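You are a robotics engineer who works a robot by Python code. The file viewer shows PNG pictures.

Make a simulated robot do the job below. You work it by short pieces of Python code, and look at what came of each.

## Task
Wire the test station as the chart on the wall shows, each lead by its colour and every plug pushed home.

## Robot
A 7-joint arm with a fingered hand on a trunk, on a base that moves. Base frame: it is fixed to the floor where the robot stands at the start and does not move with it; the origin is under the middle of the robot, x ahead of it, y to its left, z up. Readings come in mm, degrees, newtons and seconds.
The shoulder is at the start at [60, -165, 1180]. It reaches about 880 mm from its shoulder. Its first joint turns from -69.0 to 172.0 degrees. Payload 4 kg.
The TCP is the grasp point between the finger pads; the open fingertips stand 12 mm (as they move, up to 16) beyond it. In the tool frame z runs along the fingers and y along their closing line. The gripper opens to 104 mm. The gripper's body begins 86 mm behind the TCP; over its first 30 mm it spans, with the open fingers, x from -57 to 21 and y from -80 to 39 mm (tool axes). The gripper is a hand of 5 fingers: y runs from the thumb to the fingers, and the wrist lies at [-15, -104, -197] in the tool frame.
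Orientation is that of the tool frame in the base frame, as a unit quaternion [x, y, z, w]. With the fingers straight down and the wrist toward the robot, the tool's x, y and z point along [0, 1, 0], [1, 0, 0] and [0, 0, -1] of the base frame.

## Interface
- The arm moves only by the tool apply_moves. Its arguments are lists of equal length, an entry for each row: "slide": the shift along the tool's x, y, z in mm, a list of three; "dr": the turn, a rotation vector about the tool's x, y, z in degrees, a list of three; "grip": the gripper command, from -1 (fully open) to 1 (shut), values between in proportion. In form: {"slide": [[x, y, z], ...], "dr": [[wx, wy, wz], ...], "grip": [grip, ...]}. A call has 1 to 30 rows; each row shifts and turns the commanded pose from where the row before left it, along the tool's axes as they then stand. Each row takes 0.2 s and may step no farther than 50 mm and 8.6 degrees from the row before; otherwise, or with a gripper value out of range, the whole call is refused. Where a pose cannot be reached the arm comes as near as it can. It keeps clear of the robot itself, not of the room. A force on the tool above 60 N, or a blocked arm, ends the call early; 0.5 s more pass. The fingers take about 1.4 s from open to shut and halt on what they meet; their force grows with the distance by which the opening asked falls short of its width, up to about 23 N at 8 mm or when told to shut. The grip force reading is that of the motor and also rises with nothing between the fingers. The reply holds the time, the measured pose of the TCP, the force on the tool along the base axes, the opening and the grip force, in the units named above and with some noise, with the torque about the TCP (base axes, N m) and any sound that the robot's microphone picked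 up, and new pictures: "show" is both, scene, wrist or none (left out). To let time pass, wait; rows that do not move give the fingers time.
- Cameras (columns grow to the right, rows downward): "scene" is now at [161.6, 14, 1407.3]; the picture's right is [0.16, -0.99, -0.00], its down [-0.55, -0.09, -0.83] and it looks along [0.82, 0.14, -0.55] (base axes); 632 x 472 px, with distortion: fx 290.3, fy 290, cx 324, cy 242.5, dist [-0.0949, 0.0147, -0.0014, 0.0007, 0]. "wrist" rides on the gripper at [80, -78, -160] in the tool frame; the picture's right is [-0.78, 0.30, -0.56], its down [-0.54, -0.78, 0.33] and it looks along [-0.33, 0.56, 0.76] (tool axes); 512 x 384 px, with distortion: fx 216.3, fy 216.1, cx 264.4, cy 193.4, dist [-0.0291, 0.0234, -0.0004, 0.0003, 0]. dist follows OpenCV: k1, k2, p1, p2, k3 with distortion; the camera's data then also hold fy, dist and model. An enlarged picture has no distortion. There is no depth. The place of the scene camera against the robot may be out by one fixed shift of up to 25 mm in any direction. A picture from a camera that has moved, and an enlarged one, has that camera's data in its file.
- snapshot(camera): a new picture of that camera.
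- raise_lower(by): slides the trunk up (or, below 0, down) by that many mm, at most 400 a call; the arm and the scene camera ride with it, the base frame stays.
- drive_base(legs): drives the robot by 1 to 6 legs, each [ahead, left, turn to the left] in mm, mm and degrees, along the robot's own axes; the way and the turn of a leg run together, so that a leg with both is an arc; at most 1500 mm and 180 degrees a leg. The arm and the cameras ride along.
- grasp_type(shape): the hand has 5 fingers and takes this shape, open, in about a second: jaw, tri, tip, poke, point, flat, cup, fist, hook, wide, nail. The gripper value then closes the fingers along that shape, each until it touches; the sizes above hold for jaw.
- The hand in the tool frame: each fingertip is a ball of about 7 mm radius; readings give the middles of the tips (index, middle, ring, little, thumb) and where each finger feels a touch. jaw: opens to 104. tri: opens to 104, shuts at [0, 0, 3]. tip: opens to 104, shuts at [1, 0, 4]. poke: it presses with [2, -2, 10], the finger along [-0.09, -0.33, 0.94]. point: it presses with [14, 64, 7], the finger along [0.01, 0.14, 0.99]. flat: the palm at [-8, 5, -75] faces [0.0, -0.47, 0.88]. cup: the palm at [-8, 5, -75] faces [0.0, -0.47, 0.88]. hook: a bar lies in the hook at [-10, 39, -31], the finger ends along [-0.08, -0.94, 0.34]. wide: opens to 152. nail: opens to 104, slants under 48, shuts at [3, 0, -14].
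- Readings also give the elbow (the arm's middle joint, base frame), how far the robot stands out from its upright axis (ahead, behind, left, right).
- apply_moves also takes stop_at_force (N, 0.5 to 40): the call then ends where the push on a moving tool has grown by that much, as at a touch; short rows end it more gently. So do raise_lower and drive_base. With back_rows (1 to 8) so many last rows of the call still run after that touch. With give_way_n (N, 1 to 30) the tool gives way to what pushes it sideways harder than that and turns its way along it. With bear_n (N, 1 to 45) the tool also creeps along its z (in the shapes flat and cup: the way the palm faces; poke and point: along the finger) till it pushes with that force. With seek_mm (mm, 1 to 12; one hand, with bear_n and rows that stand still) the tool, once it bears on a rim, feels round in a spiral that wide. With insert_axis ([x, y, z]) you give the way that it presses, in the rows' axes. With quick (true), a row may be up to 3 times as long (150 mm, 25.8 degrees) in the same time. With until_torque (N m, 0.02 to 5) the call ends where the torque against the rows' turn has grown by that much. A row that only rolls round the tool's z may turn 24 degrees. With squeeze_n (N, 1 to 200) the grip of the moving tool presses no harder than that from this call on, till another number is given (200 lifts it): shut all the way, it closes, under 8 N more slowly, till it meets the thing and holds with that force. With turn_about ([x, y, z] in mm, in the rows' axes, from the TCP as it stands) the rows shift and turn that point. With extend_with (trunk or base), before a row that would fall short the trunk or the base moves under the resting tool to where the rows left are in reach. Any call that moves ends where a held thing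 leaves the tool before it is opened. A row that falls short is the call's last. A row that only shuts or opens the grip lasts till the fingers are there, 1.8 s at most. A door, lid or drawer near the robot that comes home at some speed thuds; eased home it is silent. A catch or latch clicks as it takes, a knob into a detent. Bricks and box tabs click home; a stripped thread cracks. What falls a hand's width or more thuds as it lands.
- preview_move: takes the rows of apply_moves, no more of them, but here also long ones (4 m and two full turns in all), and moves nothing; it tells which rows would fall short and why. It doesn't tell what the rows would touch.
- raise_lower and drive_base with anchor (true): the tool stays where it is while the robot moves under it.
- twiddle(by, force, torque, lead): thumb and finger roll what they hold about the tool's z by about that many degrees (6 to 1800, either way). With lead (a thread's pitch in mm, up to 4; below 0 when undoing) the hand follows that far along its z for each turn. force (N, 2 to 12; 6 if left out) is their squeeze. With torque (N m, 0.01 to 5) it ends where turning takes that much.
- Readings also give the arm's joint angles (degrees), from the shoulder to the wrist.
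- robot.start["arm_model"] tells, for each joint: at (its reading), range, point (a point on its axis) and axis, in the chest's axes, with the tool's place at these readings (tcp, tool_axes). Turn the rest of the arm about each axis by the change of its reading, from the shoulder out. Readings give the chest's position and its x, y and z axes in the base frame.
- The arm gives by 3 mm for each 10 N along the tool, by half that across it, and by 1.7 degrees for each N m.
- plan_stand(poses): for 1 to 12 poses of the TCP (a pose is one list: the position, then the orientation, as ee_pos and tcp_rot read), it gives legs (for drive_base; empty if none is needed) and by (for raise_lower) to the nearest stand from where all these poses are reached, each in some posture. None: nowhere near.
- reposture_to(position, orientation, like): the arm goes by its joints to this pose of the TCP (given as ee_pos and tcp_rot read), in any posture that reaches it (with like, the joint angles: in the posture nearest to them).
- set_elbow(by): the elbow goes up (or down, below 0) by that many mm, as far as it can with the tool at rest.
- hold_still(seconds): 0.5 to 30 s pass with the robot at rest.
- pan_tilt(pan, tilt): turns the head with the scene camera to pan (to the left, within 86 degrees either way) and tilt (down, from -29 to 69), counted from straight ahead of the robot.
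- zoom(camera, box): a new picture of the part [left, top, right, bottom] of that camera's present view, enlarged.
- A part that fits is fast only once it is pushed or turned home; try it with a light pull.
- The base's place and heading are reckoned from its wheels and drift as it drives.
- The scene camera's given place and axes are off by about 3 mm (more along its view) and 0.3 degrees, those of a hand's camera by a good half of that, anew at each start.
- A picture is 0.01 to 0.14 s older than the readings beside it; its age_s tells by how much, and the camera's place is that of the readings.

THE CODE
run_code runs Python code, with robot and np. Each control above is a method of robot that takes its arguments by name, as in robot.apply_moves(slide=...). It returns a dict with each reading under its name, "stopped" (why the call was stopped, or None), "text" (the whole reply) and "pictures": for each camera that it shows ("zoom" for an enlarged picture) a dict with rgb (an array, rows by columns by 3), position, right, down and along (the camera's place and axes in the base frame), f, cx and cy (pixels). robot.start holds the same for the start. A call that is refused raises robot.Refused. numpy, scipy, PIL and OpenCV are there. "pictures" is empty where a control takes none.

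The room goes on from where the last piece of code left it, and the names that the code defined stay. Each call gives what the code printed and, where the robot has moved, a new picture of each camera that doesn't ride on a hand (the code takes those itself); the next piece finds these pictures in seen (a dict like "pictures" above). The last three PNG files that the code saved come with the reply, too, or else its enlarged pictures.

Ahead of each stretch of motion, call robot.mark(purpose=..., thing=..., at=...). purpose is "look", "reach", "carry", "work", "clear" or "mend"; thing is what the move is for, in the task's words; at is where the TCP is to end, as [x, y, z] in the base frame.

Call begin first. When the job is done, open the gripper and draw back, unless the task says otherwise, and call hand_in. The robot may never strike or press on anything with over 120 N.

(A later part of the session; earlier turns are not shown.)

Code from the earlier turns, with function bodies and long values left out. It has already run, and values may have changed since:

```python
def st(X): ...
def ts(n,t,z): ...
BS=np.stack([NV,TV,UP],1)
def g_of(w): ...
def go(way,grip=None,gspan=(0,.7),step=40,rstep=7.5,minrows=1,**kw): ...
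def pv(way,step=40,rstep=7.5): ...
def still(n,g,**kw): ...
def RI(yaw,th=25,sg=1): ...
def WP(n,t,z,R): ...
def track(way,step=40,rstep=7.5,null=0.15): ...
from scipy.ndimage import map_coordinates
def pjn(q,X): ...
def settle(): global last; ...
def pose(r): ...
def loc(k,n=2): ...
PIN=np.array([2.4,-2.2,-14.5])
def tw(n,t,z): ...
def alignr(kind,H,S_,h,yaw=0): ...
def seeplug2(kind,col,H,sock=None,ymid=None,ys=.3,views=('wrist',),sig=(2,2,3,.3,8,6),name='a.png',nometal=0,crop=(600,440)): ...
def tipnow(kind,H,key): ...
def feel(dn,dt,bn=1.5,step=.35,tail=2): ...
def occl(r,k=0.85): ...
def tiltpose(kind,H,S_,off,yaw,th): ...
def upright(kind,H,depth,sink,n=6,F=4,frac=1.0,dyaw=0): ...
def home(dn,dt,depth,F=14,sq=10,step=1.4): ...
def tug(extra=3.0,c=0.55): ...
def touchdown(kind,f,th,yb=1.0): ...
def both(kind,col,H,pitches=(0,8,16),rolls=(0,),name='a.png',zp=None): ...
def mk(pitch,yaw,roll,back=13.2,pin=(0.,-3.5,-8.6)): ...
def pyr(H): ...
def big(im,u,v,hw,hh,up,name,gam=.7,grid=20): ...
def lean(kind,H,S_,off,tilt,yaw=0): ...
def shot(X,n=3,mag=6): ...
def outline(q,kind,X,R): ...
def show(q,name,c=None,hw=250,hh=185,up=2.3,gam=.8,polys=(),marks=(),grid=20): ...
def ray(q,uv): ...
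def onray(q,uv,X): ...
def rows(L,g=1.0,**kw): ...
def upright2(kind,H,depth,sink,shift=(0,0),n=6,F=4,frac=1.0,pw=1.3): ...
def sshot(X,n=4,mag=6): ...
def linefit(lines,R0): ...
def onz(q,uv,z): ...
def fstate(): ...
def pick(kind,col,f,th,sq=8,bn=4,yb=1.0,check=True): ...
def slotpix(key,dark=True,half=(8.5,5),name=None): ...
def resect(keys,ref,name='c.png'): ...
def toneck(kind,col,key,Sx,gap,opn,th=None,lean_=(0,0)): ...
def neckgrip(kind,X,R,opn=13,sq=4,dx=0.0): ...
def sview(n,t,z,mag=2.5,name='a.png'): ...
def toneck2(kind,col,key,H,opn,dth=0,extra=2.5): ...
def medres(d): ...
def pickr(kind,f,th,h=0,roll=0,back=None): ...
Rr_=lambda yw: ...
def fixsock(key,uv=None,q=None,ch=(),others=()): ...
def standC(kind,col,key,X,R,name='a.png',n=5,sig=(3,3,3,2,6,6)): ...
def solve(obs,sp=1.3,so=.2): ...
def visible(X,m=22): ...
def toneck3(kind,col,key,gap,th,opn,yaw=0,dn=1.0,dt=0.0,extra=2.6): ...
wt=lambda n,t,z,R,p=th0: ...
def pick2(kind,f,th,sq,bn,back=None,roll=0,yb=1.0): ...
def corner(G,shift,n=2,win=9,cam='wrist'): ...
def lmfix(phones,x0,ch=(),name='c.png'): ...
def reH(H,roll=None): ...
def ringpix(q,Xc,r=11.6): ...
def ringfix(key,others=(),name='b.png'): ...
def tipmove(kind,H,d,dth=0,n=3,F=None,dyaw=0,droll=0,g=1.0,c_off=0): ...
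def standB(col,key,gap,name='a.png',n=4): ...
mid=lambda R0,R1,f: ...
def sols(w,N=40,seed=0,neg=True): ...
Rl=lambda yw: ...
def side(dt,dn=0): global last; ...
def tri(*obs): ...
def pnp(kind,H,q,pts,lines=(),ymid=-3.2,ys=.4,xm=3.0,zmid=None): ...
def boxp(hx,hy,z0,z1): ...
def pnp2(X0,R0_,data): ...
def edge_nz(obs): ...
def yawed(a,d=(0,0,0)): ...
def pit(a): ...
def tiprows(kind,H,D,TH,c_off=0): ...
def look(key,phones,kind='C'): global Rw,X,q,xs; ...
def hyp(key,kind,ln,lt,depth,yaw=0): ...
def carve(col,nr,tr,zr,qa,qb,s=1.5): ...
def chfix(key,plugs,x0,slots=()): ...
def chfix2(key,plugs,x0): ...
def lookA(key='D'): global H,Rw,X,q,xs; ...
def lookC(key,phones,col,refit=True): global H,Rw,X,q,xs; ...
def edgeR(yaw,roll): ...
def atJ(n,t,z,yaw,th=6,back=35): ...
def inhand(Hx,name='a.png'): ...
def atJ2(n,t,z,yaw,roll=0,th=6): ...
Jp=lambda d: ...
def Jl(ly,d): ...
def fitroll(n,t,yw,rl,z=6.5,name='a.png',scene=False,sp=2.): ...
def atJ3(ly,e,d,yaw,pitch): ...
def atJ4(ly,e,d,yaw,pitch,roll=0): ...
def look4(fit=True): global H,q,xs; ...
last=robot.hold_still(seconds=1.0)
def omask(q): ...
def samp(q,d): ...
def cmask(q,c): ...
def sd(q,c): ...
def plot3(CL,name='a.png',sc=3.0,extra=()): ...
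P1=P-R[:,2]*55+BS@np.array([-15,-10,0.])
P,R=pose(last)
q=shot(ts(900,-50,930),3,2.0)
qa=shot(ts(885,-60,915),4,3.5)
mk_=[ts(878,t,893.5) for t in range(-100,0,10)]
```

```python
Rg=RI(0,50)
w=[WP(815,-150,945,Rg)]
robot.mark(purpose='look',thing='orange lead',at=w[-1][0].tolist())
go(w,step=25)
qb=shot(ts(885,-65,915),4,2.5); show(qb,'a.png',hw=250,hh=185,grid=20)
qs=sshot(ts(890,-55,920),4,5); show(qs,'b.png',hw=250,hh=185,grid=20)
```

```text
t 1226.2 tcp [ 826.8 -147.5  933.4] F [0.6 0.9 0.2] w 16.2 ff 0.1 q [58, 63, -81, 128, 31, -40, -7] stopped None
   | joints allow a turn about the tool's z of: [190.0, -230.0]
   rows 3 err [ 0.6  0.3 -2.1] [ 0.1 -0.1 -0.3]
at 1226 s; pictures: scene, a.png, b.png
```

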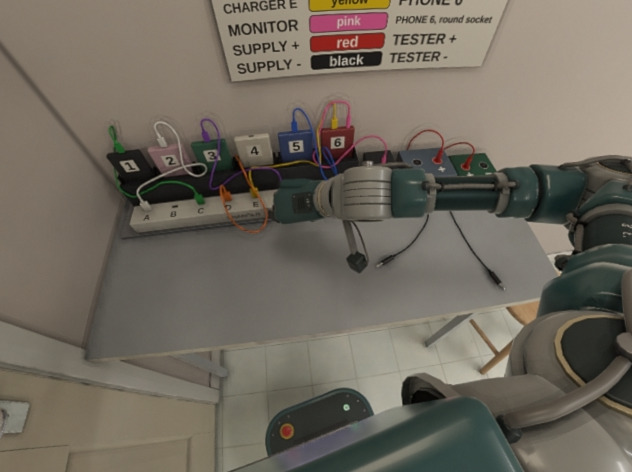

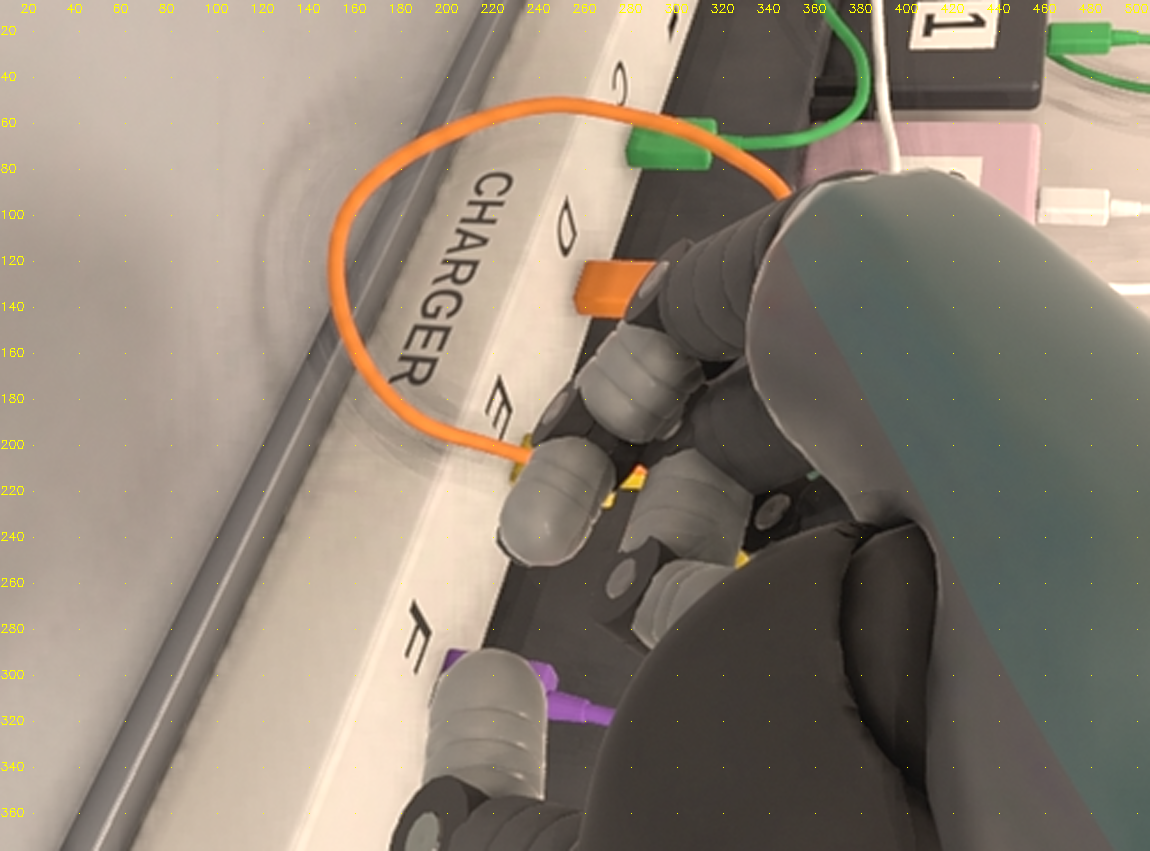

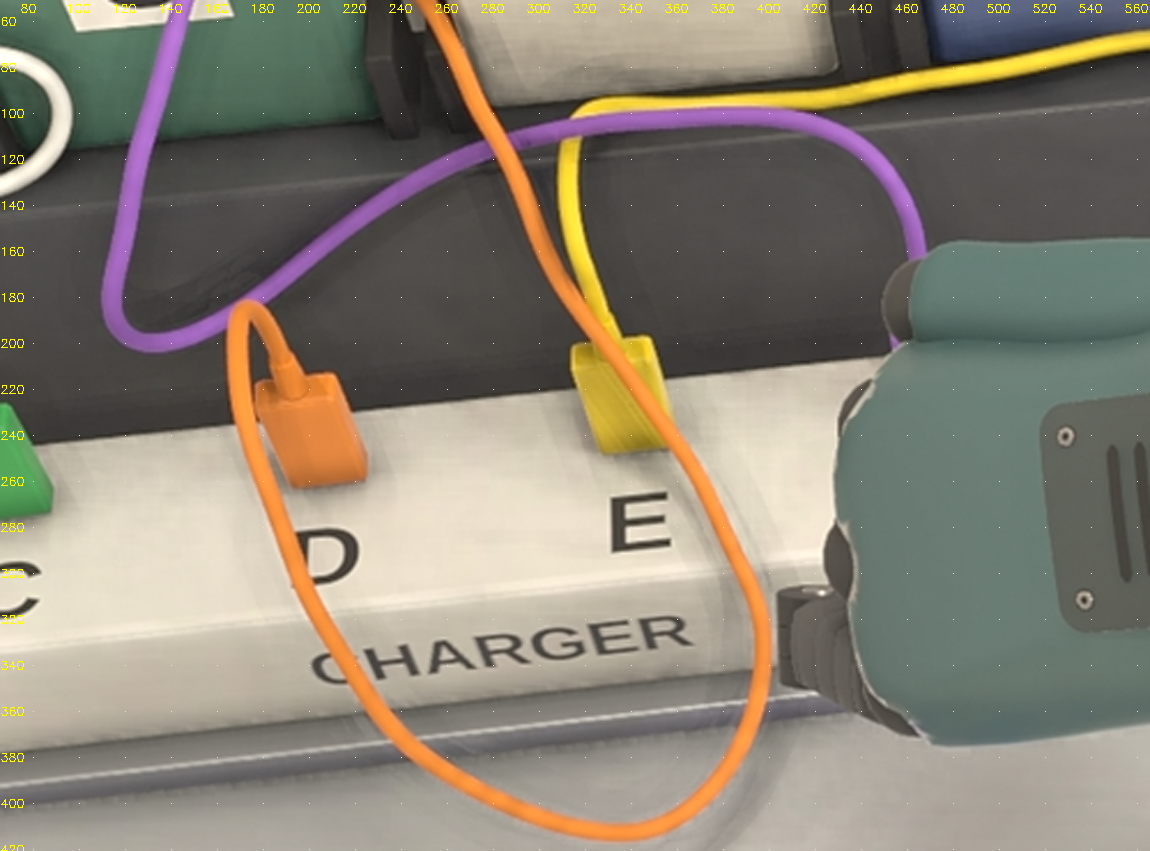

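```python
def cline(q,pts,c='o'):
    # refine polyline by centroid across
    m=cmask(q,c).astype(float); out=[]
    pts=np.array(pts,float)
    for a,b in zip(pts[:-1],pts[1:]):
        d=(b-a)/np.linalg.norm(b-a); nn=np.array([-d[1],d[0]])
        for f in np.arange(0,1,3/np.linalg.norm(b-a)):
            p=a+f*(b-a); s=np.linspace(-9,9,73); pp=p+s[:,None]*nn; w=map_coordinates(m,[pp[:,1],pp[:,0]],order=1)
            if w.sum()>8: out.append(p+nn*(s@w/w.sum()))
    return np.array(out)
Ls=cline(qs,[(260,65),(288,115),(305,165),(330,205),(360,240),(383,278),(397,320),(394,360),(375,395)])
La=cline(qa,[(108,155),(125,188),(150,208),(185,219),(225,225),(248,226)])
La2=cline(qa,[(328,221),(342,222),(357,228)])
Lb=cline(qb,[(153,140),(163,168),(185,190),(210,198),(232,204)])
def tri(L1,q1,L2,q2):
    res=[]
    for uv in L1:
        o,d=ray(q1,uv); s=np.linspace(520,720,2001); X=o+s[:,None]*d; u=pjn(q2,X)
        D=np.linalg.norm(u[:,None,:]-np.vstack([np.linspace(a,b,6) for a,b in zip(L2[:-1],L2[1:])])[None],axis=2).min(1)
        i=D.argmin(); res.append((*st(X[i]),D[i]))
    return np.array(res)
Ta=tri(Ls,qs,La,qa); Tb=tri(Ls,qs,Lb,qb); Ta2=tri(Ls,qs,La2,qa)
for i in range(0,len(Ls),4): print(Ls[i].round(0),Ta[i].round(1),Tb[i].round(1),Ta2[i].round(1))
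```

```text
[260.  65.] [986.2 -30.4 940.  130.9] [986.2 -30.4 940.  107.4] [986.2 -30.4 940.   23.2]
[265.  76.] [983.  -31.7 935.9 121.3] [983.  -31.7 935.9 100.7] [983.  -31.7 935.9  14.3]
[270.  87.] [979.7 -33.1 931.9 111.6] [979.7 -33.1 931.9  94. ] [979.7 -33.1 931.9   7.4]
[275.  98.] [976.3 -34.5 927.8 101.9] [976.3 -34.5 927.8  87.1] [969.7 -36.  933.8   4.9]
[281. 108.] [973.2 -36.5 923.9  92.1] [973.2 -36.5 923.9  80.7] [959.2 -39.6 936.8   3.7]
[285. 116.] [970.8 -37.6 921.   85. ] [970.8 -37.6 921.   75.7] [951.7 -41.8 938.7   2.1]
[290. 127.] [967.4 -39.3 917.   74.9] [967.4 -39.3 917.   68.9] [941.4 -44.9 941.4   0. ]
[294. 138.] [963.8 -40.5 912.9  64.7] [963.8 -40.5 912.9  61.8] [937.  -46.3 938.5   0.1]
[298. 149.] [960.1 -41.4 908.9  54.6] [960.1 -41.4 908.9  54.4] [935.  -46.9 933.3   0.1]
[303. 161.] [956.4 -42.5 904.9  44.5] [956.4 -42.5 904.9  47.1] [929.  -48.5 931.9   2.4]
[308. 170.] [953.2 -44.2 901.3  35.2] [953.2 -44.2 901.3  41. ] [919.8 -51.4 934.7   4.3]
[314. 180.] [949.9 -46.5 897.5  24.7] [949.9 -46.5 897.5  34.9] [910.  -55.  937.9   5.4]
[321. 190.] [946.5 -48.9 893.7  14.1] [946.5 -48.9 893.7  29.3] [900.5 -58.5 941.    6.5]
[328. 200.] [943.2 -51.7 890.    3.7] [943.2 -51.7 890.   25.4] [891.3 -62.3 944.2   6.4]
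[335. 209.] [940.1 -54.  886.6   1.9] [936.5 -54.7 890.4  22.5] [883.1 -65.5 946.9   7. ]
[342. 218.] [936.8 -56.7 882.9   0.7] [927.4 -58.6 893.   19.6] [874.3 -69.  949.8   7.2]
[349. 228.] [928.4 -60.2 884.5   0.1] [918.4 -62.1 895.3  16.2] [865.6 -72.3 952.7   8. ]
[356. 238.] [919.6 -63.8 886.6   0.1] [909.6 -65.6 897.6  12.7] [857.1 -75.6 955.6   8.8]
[362. 246.] [910.2 -67.2 891.1   0.1] [902.7 -68.5 899.4   9.9] [850.4 -78.3 957.8   9.1]
[368. 256.] [901.5 -70.5 893.3   0. ] [894.3 -71.8 901.5   5.9] [842.2 -81.3 960.4  10.4]
[374. 267.] [895.8 -72.5 891.8   0.1] [886.1 -74.3 903.    0.6] [834.  -83.6 962.9  13.8]
[378. 278.] [893.4 -73.8 886.4   0. ] [881.4 -76.  900.3   0.1] [826.  -85.8 965.1  18. ]
[383. 287.] [890.  -75.3 883.1   0. ] [878.1 -77.4 897.3   0.2] [819.1 -87.7 967.1  21.6]
[388. 298.] [884.1 -77.3 881.8   0.1] [874.5 -79.  893.3   0.2] [811.4 -90.  969.3  25.6]
[393. 309.] [877.4 -79.2 881.4   0.2] [870.6 -80.4 889.7   0.1] [803.9 -91.9 971.4  30.8]
[396. 320.] [871.5 -80.4 880.7   0.1] [867.  -81.1 886.3   0. ] [797.2 -93.1 973.   37.6]
[397. 332.] [866.3 -80.1 878.2   0.1] [862.6 -80.8 882.8   0.1] [790.4 -93.4 974.1  48.9]
[397. 344.] [860.8 -79.4 876.2   0.2] [857.8 -79.9 880.1   0.2] [784.2 -93.  974.6  62.3]
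[394. 356.] [855.6 -77.9 874.    0.1] [853.4 -78.3 876.9   0.3] [778.6 -92.1 974.8  77.7]
[392. 365.] [851.2 -76.1 872.9   0.1] [849.5 -76.4 875.    0.1] [774.6 -90.7 974.4  92. ]
[387. 376.] [846.6 -73.3 870.9   0.2] [845.3 -73.6 872.8   0.3] [770.6 -88.5 973.2 110.5]
[380. 387.] [841.5 -70.2 870.4  14.5] [841.1 -70.3 870.9   1.3] [767.3 -85.8 971.6 129.5]
at 1226 s; pictures: none, as the robot has not moved
```

```python
Rg=RI(18,54); print(BS.T@Rg)
Xc=np.array([886.5,-74,903.5])
Pg=WP(*Xc,Rg)[0]
w=[WP(835,-115,950,mid(RI(0,50),Rg,.6)),(Pg-Rg[:,2]*24,Rg)]
pv(w)
robot.mark(purpose='mend',thing='orange lead',at=w[-1][0].tolist())
go(w,step=20,stop_at_force=None) if False else go(w,step=20)
P,R=pose(last); print(st(P+R@PIN))
qc=shot(ts(*Xc),4,3.0); show(qc,'a.png',hw=250,hh=185,grid=20,marks=[ts(*Xc),ts(878,-77.5,897),ts(898,-67.8,910.4),P+R@PIN])
```

```text
[[-0.8 -0.3  0.6]
 [-0.2  1.   0.2]
 [-0.6  0.  -0.8]]
4 rows: every row is in reach
fingertips at the last pose, as now bent (base frame): [[851.0, 184.0, 924.0], [853.0, 162.0, 957.0], [862.0, 165.0, 973.0], [867.0, 167.0, 986.0], [868.0, 158.0, 925.0]]
t 1227.9 tcp [881.3 -71.4 912.5] F [-0.2  1.1 -0.2] w 16.2 ff 0.0 q [75, 49, -95, 105, 74, -27, -49] stopped None
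   | joints allow a turn about the tool's z of: [150.0, -210.0]
   rows 6 err [-1.   1.7 -0.1] [-0.2 -0.   0.3]
[872.1 -76.7 922.9]
at 1228 s; pictures: scene, a.png
```

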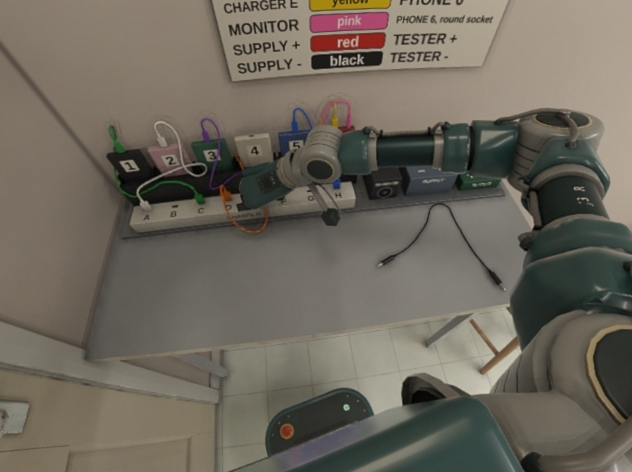

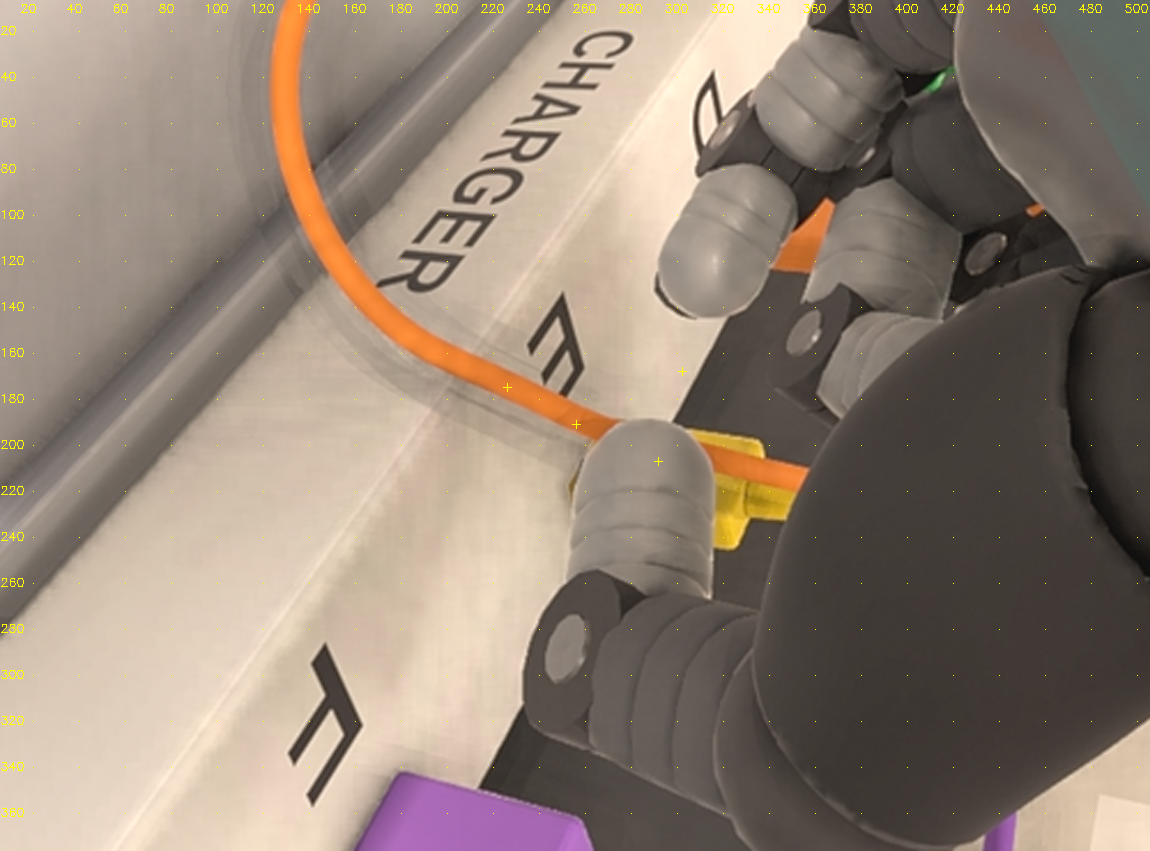

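```python
Xc=np.array([886.5,-73.7,903.3]); Pg=WP(*Xc,Rg)[0]
robot.mark(purpose='mend',thing='orange lead',at=Pg.tolist())
go([(Pg,Rg)],step=8,stop_at_force=3)
P,R=pose(last); print(st(P+R@PIN))
qc=shot(ts(*Xc),3,4.0); show(qc,'a.png',hw=250,hh=185,grid=0,marks=[ts(*Xc),P+R@PIN])
if not last['stopped']:
    still(3,1.0,squeeze_n=6); fstate()
    qc=shot(ts(*Xc),3,4.0); show(qc,'b.png',hw=250,hh=185,grid=0)
```

```text
t 1229.4 tcp [897.8 -69.8 894.3] F [ 1.5 -0.   0. ] w 16.2 ff 0.0 q [73, 47, -96, 101, 76, -25, -53] stopped None
   | joints allow a turn about the tool's z of: [130.0, -210.0]
   rows 4 err [ 2.  -1.4  1.3] [ 0.4 -0.4 -0.1]
[888.4 -75.1 904.5]
t 1231.1 tcp [897.4 -70.2 893.8] F [-0.7  0.2  0.5] w 0.0 ff 5.7 q [73, 47, -96, 101, 76, -25, -53] stopped None
   | mean force: [0.12, 0.03, -0.02]
   | joints allow a turn about the tool's z of: [130.0, -210.0]
['mean force: [0.12, 0.03, -0.02]'] touch [] tips [5.1, 3.7, -12.9] [2.5, -10.2, -15.2] w 0.0 ff 5.7
at 1231 s; pictures: scene, a.png, b.png
```

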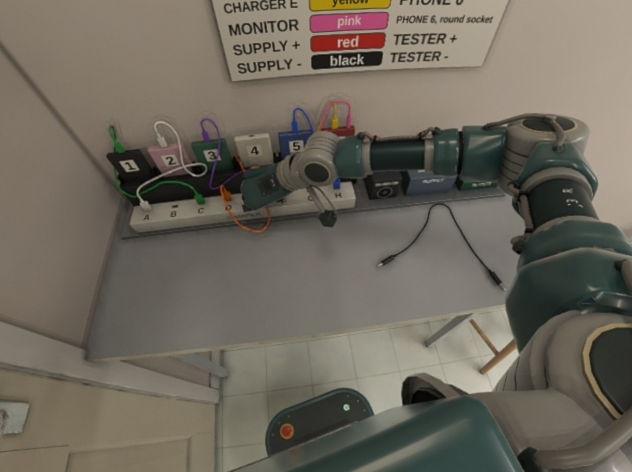

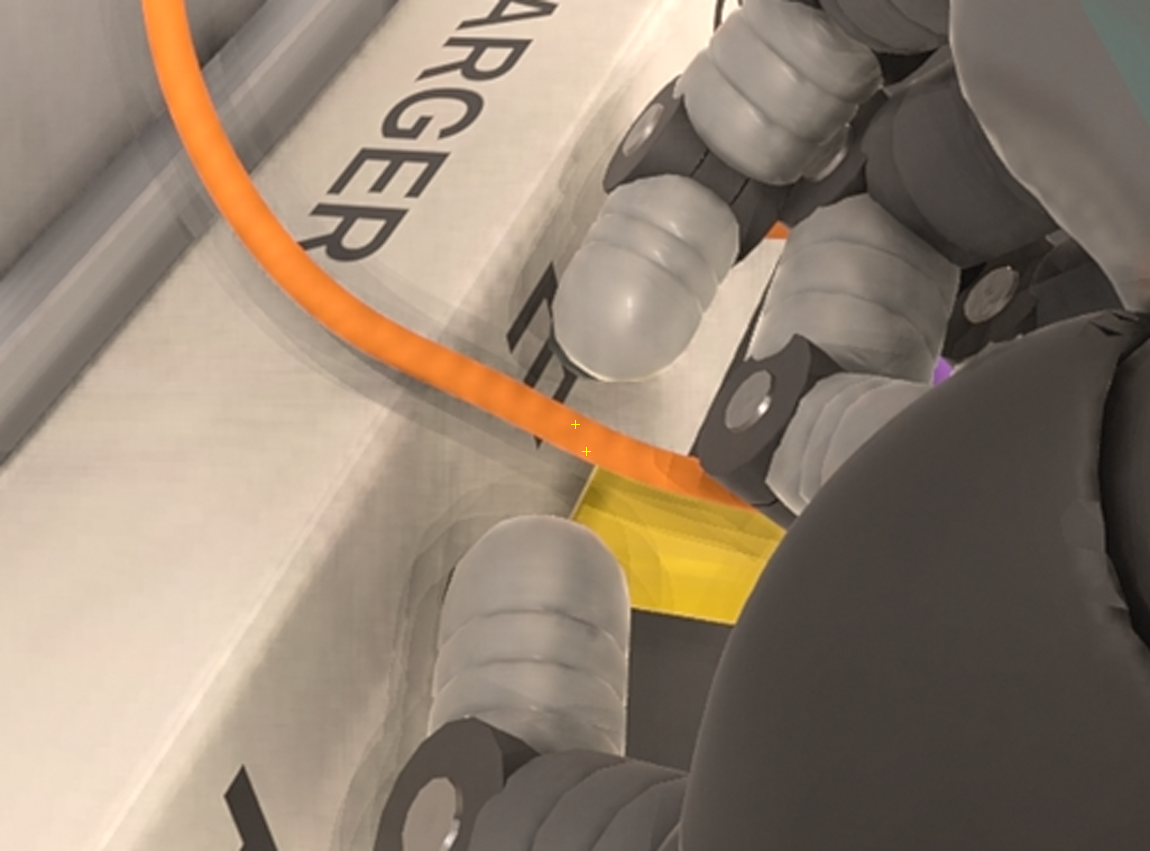

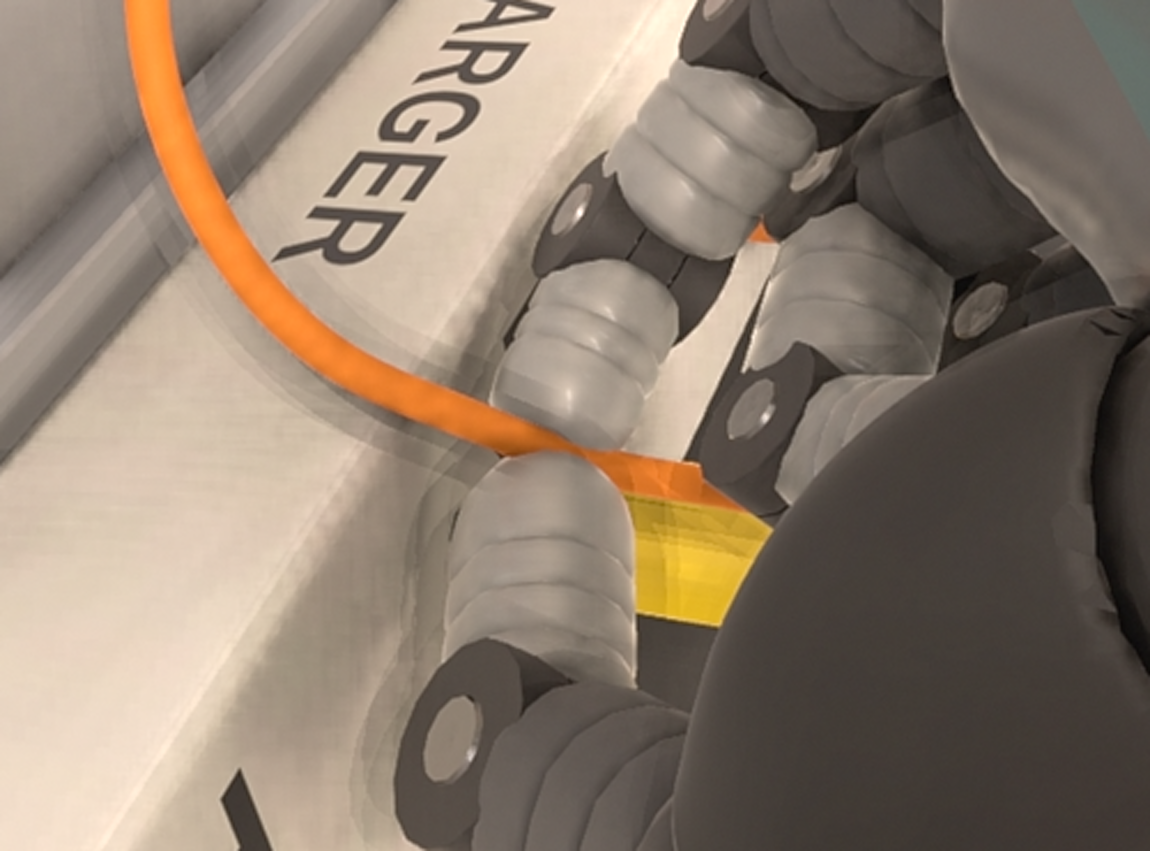

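```python
w=[WP(876,-66,935,RI(16,56)),WP(878,-55,985,RI(14,62)),WP(895,-44,1035,RI(12,68)),WP(920,-36,1080,RI(10,74))]
pv(w); track(w)
```

```text
5 rows: every row is in reach
fingertips at the last pose, as now bent (base frame): [[890.0, 228.0, 1079.0], [895.0, 222.0, 1118.0], [909.0, 226.0, 1130.0], [918.0, 229.0, 1140.0], [897.0, 216.0, 1081.0]]
0 [897. -70. 894.] [ 71.  47. -93. 100.  78. -26. -56.] e0 0 wr [ 829. -202. 1061.] el [ 693. -480. 1145.]
3 [ 898.  -42. 1013.] [ 80.  41. -81.  98.  89. -51. -44.] e0 0 wr [ 858. -158. 1200.] el [ 720. -447. 1185.]
5 [ 926.  -33. 1067.] [ 84.  34. -76.  85.  97. -63. -46.] e0 0 wr [ 905. -143. 1260.] el [ 738. -411. 1204.]
at 1231 s; pictures: scene
```

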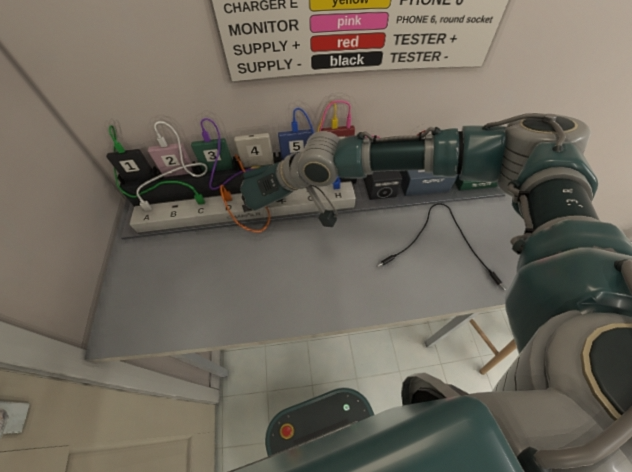

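```python
w=[WP(876,-66,935,RI(15,55)),WP(878,-55,985,RI(11,60)),WP(893,-44,1032,RI(7,65))]
robot.mark(purpose='mend',thing='orange lead',at=w[-1][0].tolist())
go(w,step=14,stop_at_force=2.5); fstate()
P,R=pose(last); print(st(P+R@PIN))
sview(940,-40,990,3.0,'b.png')
q=shot(ts(950,-35,990),3,2.0); show(q,'a.png',hw=250,hh=185,grid=0)
```

```text
t 1237.0 tcp [ 901.   -38.9 1020.3] F [-0.1 -0.7 -0.5] w 0.0 ff 6.2 q [86, 41, -88, 101, 83, -46, -32] stopped None
   | joints allow a turn about the tool's z of: [170.0, -160.0]
   rows 10 err [-0.   1.8  0.4] [-0.   0.3 -0.2]
[] touch [] tips [5.1, 3.7, -12.9] [2.5, -10.2, -15.2] w 0.0 ff 6.2
[ 893.   -42.2 1032.5]
at 1237 s; pictures: scene, b.png, a.png
```

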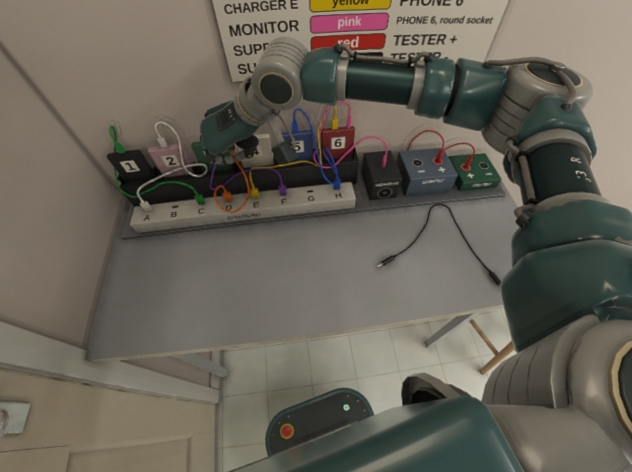

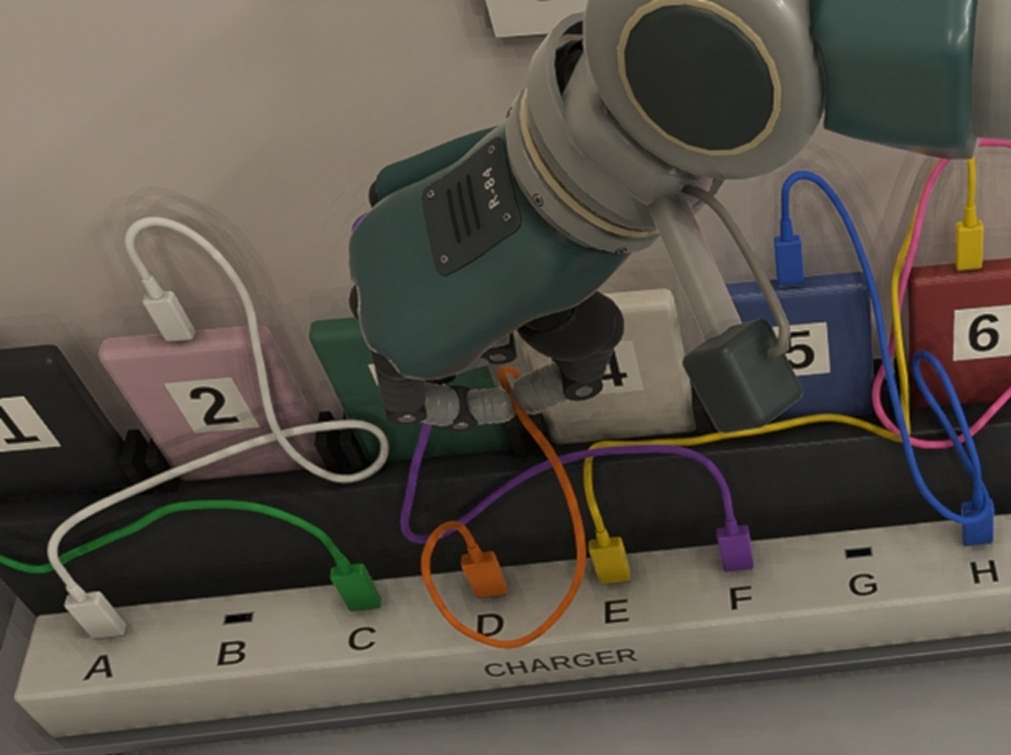

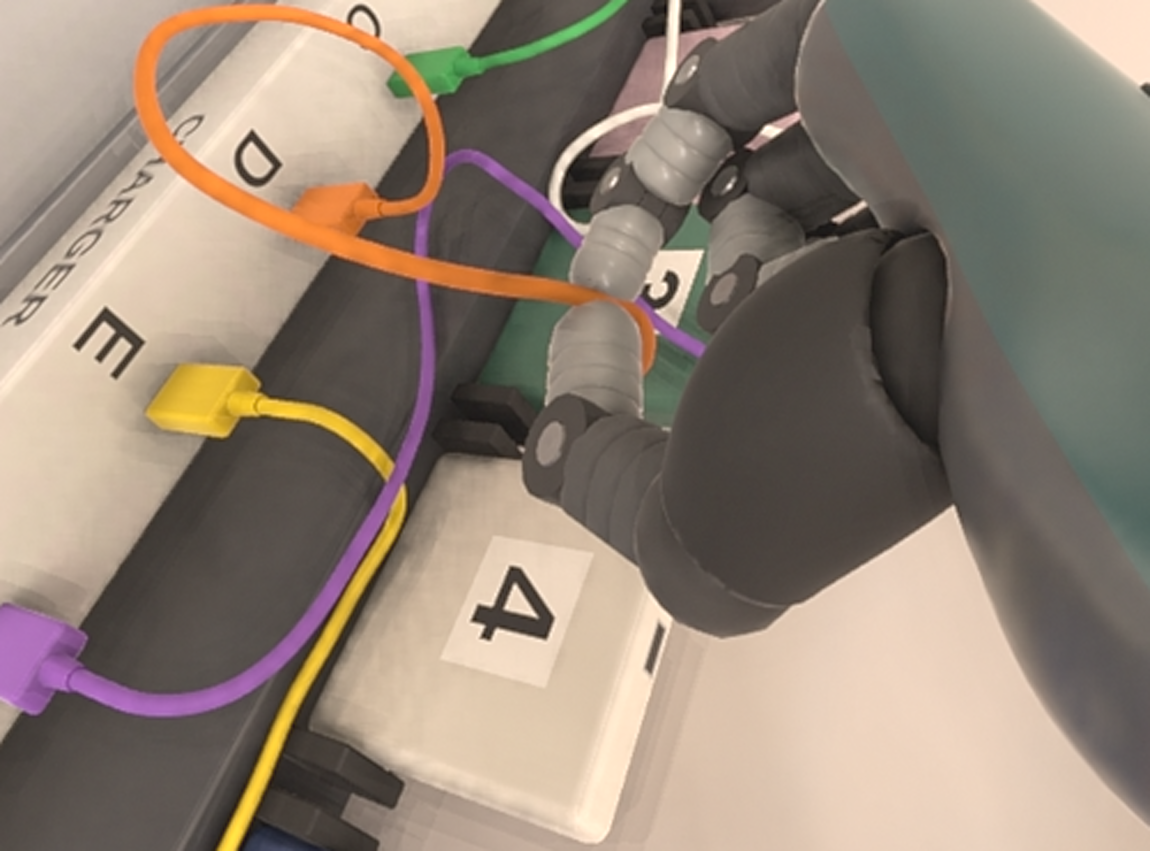

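```python
w=[WP(915,-37,1072,RI(5,69)),WP(924,-33,1112,RI(4,72))]
robot.mark(purpose='mend',thing='orange lead',at=w[-1][0].tolist())
go(w,step=10,stop_at_force=2.0); fstate()
P,R=pose(last); print(st(P+R@PIN))
sview(960,-35,1020,3.5,'b.png')
q=shot(ts(960,-30,1000),3,2.5); show(q,'a.png',hw=250,hh=185,grid=0)
```

```text
t 1241.1 tcp [ 930.   -30.9 1098.5] F [ 0.4 -0.7  0. ] w 0.0 ff 6.2 q [92, 36, -83, 88, 96, -58, -36] stopped None
   | joints allow a turn about the tool's z of: [190.0, -140.0]
   rows 9 err [-0.6 -0.5 -0.4] [-0.   0.2 -0. ]
[] touch [] tips [5.1, 3.7, -12.9] [2.5, -10.2, -15.2] w 0.0 ff 6.2
[ 923.5  -33.5 1111.6]
at 1241 s; pictures: scene, b.png, a.png
```

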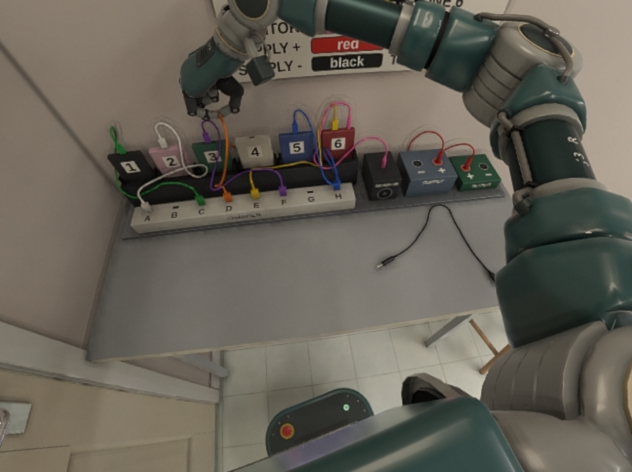

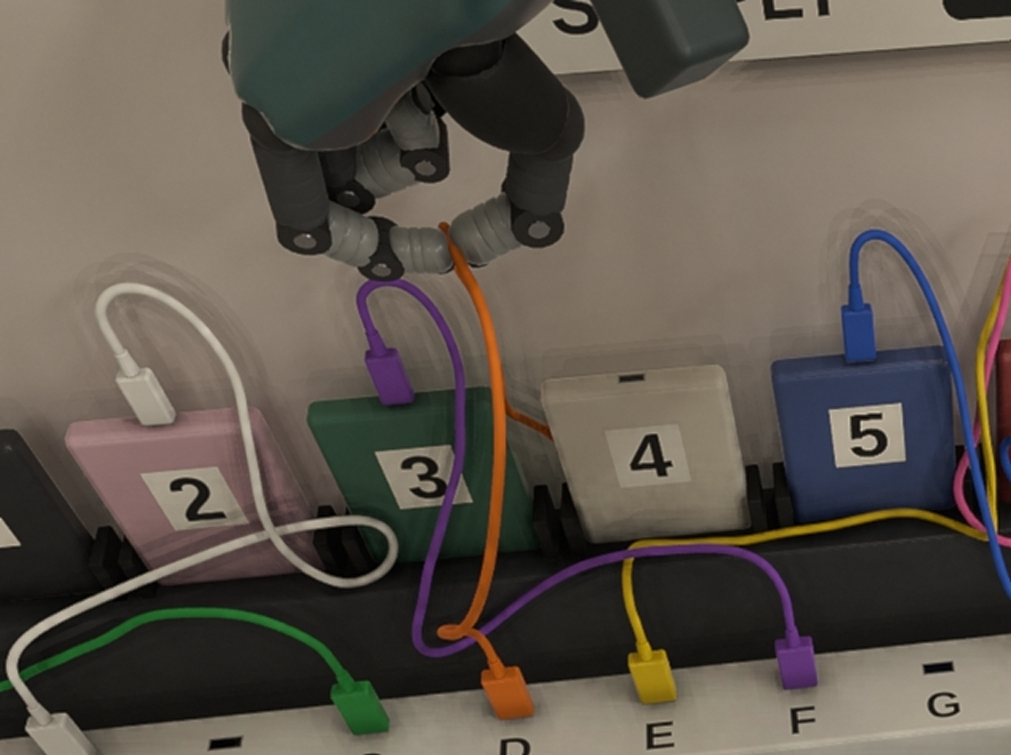

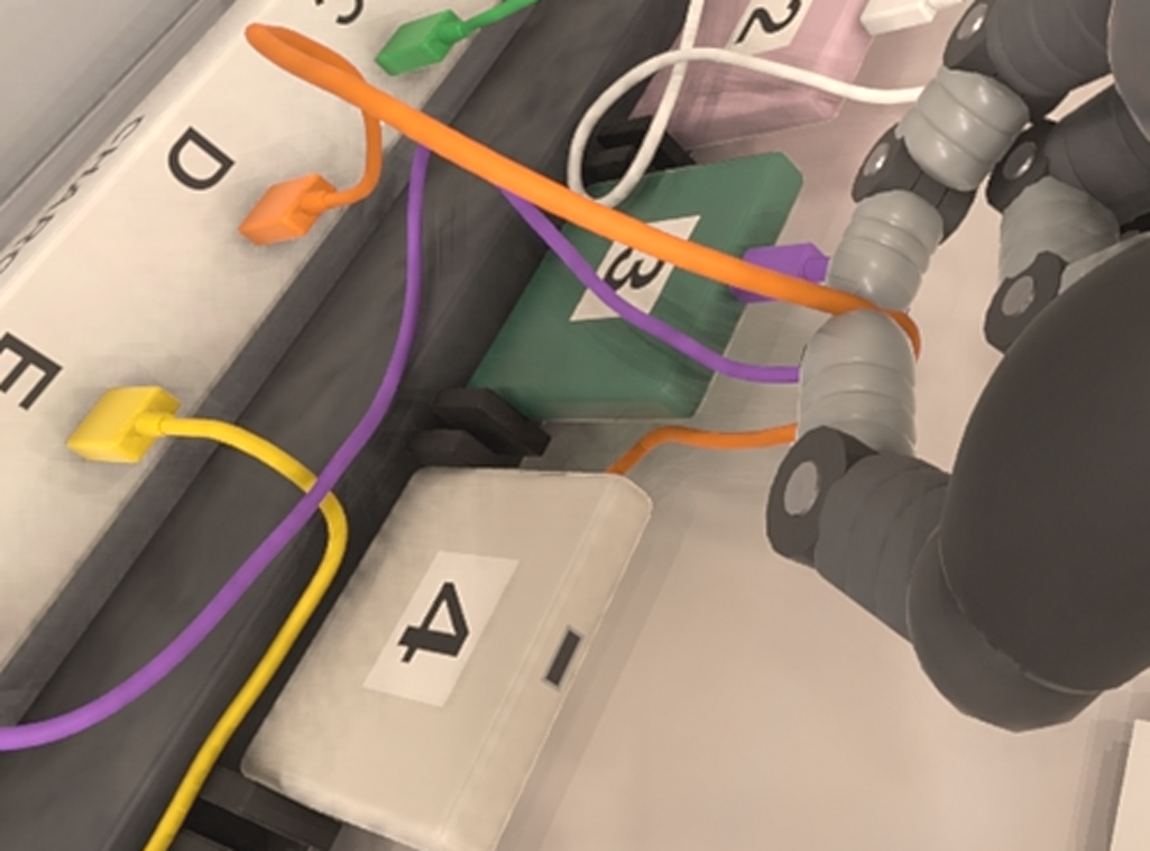

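```python
w=[WP(925,-29,1156,RI(4,72))]
robot.mark(purpose='mend',thing='orange lead',at=w[-1][0].tolist())
go(w,step=9,stop_at_force=1.8); fstate()
P,R=pose(last); print(st(P+R@PIN))
sview(960,-35,1030,3.5,'b.png')
q=shot(ts(960,-30,1010),3,2.8); show(q,'a.png',hw=250,hh=185,grid=0)
```

```text
t 1243.5 tcp [ 933.2  -25.8 1144. ] F [ 0.2  0.3 -0.9] w 0.0 ff 6.3 q [97, 34, -82, 86, 100, -62, -36] stopped None
   | joints allow a turn about the tool's z of: [200.0, -130.0]
   rows 6 err [1.6 0.6 1.1] [ 0.1 -0.2 -0.1]
[] touch [] tips [5.1, 3.7, -12.9] [2.5, -10.2, -15.2] w 0.0 ff 6.3
[ 926.6  -28.5 1157. ]
at 1244 s; pictures: scene, b.png, a.png
```

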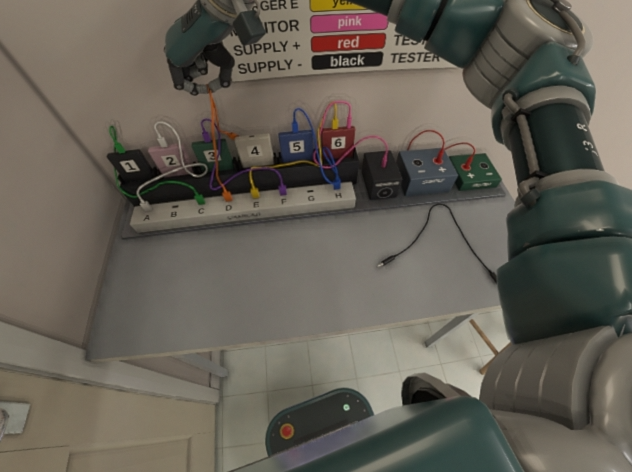

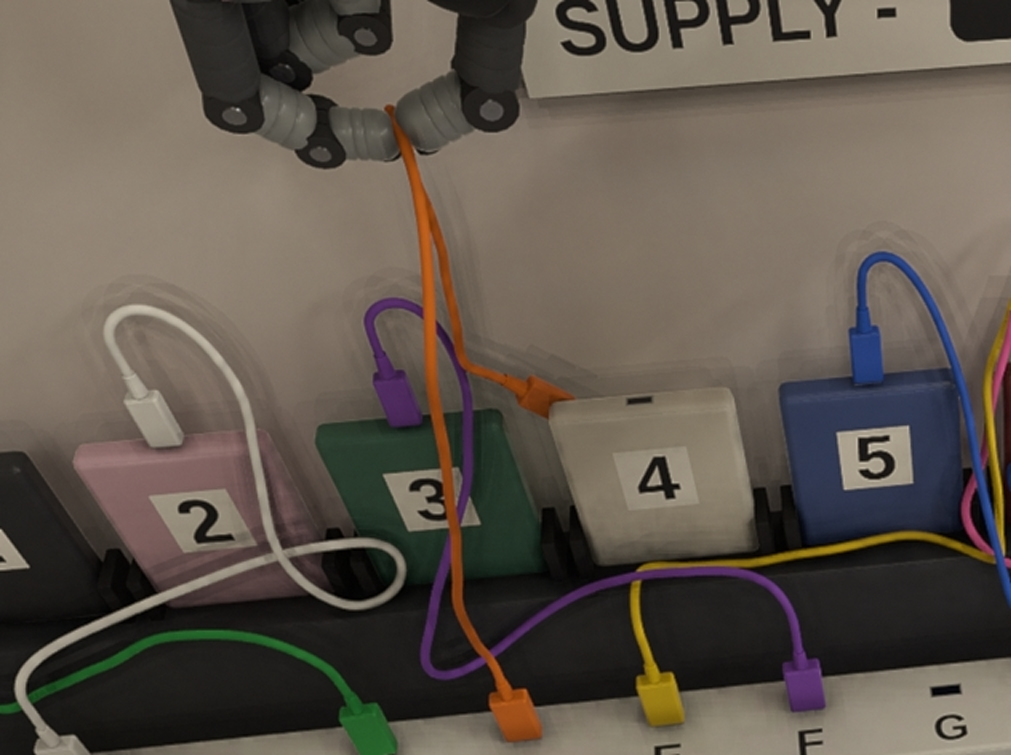

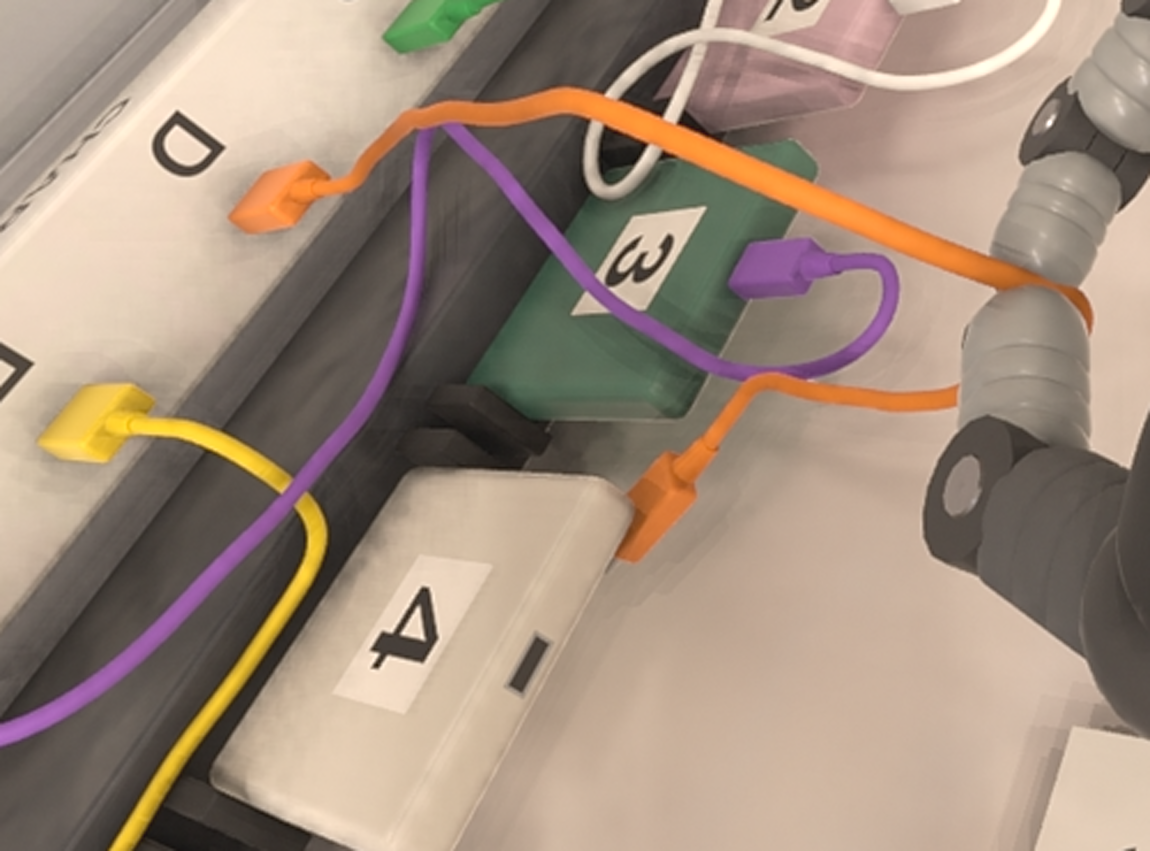

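```python
w=[WP(922,-46,1160,RI(2,73)),WP(885,-58,1158,RI(-4,75)),WP(850,-64,1146,RI(-12,77))]
pv(w)
robot.mark(purpose='mend',thing='orange lead',at=w[-1][0].tolist())
go(w,step=12,stop_at_force=2.0); fstate()
P,R=pose(last); print(st(P+R@PIN))
sview(900,-55,1030,3.0,'b.png')
q=shot(ts(910,-55,1010),3,2.2); show(q,'a.png',hw=250,hh=185,grid=0)
```

```text
3 rows: every row is in reach
fingertips at the last pose, as now bent (base frame): [[831.0, 181.0, 1144.0], [834.0, 175.0, 1192.0], [849.0, 174.0, 1202.0], [860.0, 174.0, 1209.0], [834.0, 167.0, 1146.0]]
t 1247.9 tcp [ 854.8  -64.3 1132.2] F [ 0.1 -0.9 -1.3] w 0.0 ff 6.2 q [99, 44, -85, 108, 89, -62, -3] stopped None
   | joints allow a turn about the tool's z of: [170.0, -160.0]
   rows 9 err [-0.6 -1.2 -0.4] [-0.3 -0.1  0.3]
[] touch [] tips [5.1, 3.7, -12.9] [2.5, -10.2, -15.2] w 0.0 ff 6.2
[ 849.4  -64.8 1145.7]
at 1249 s; pictures: scene, b.png, a.png
```

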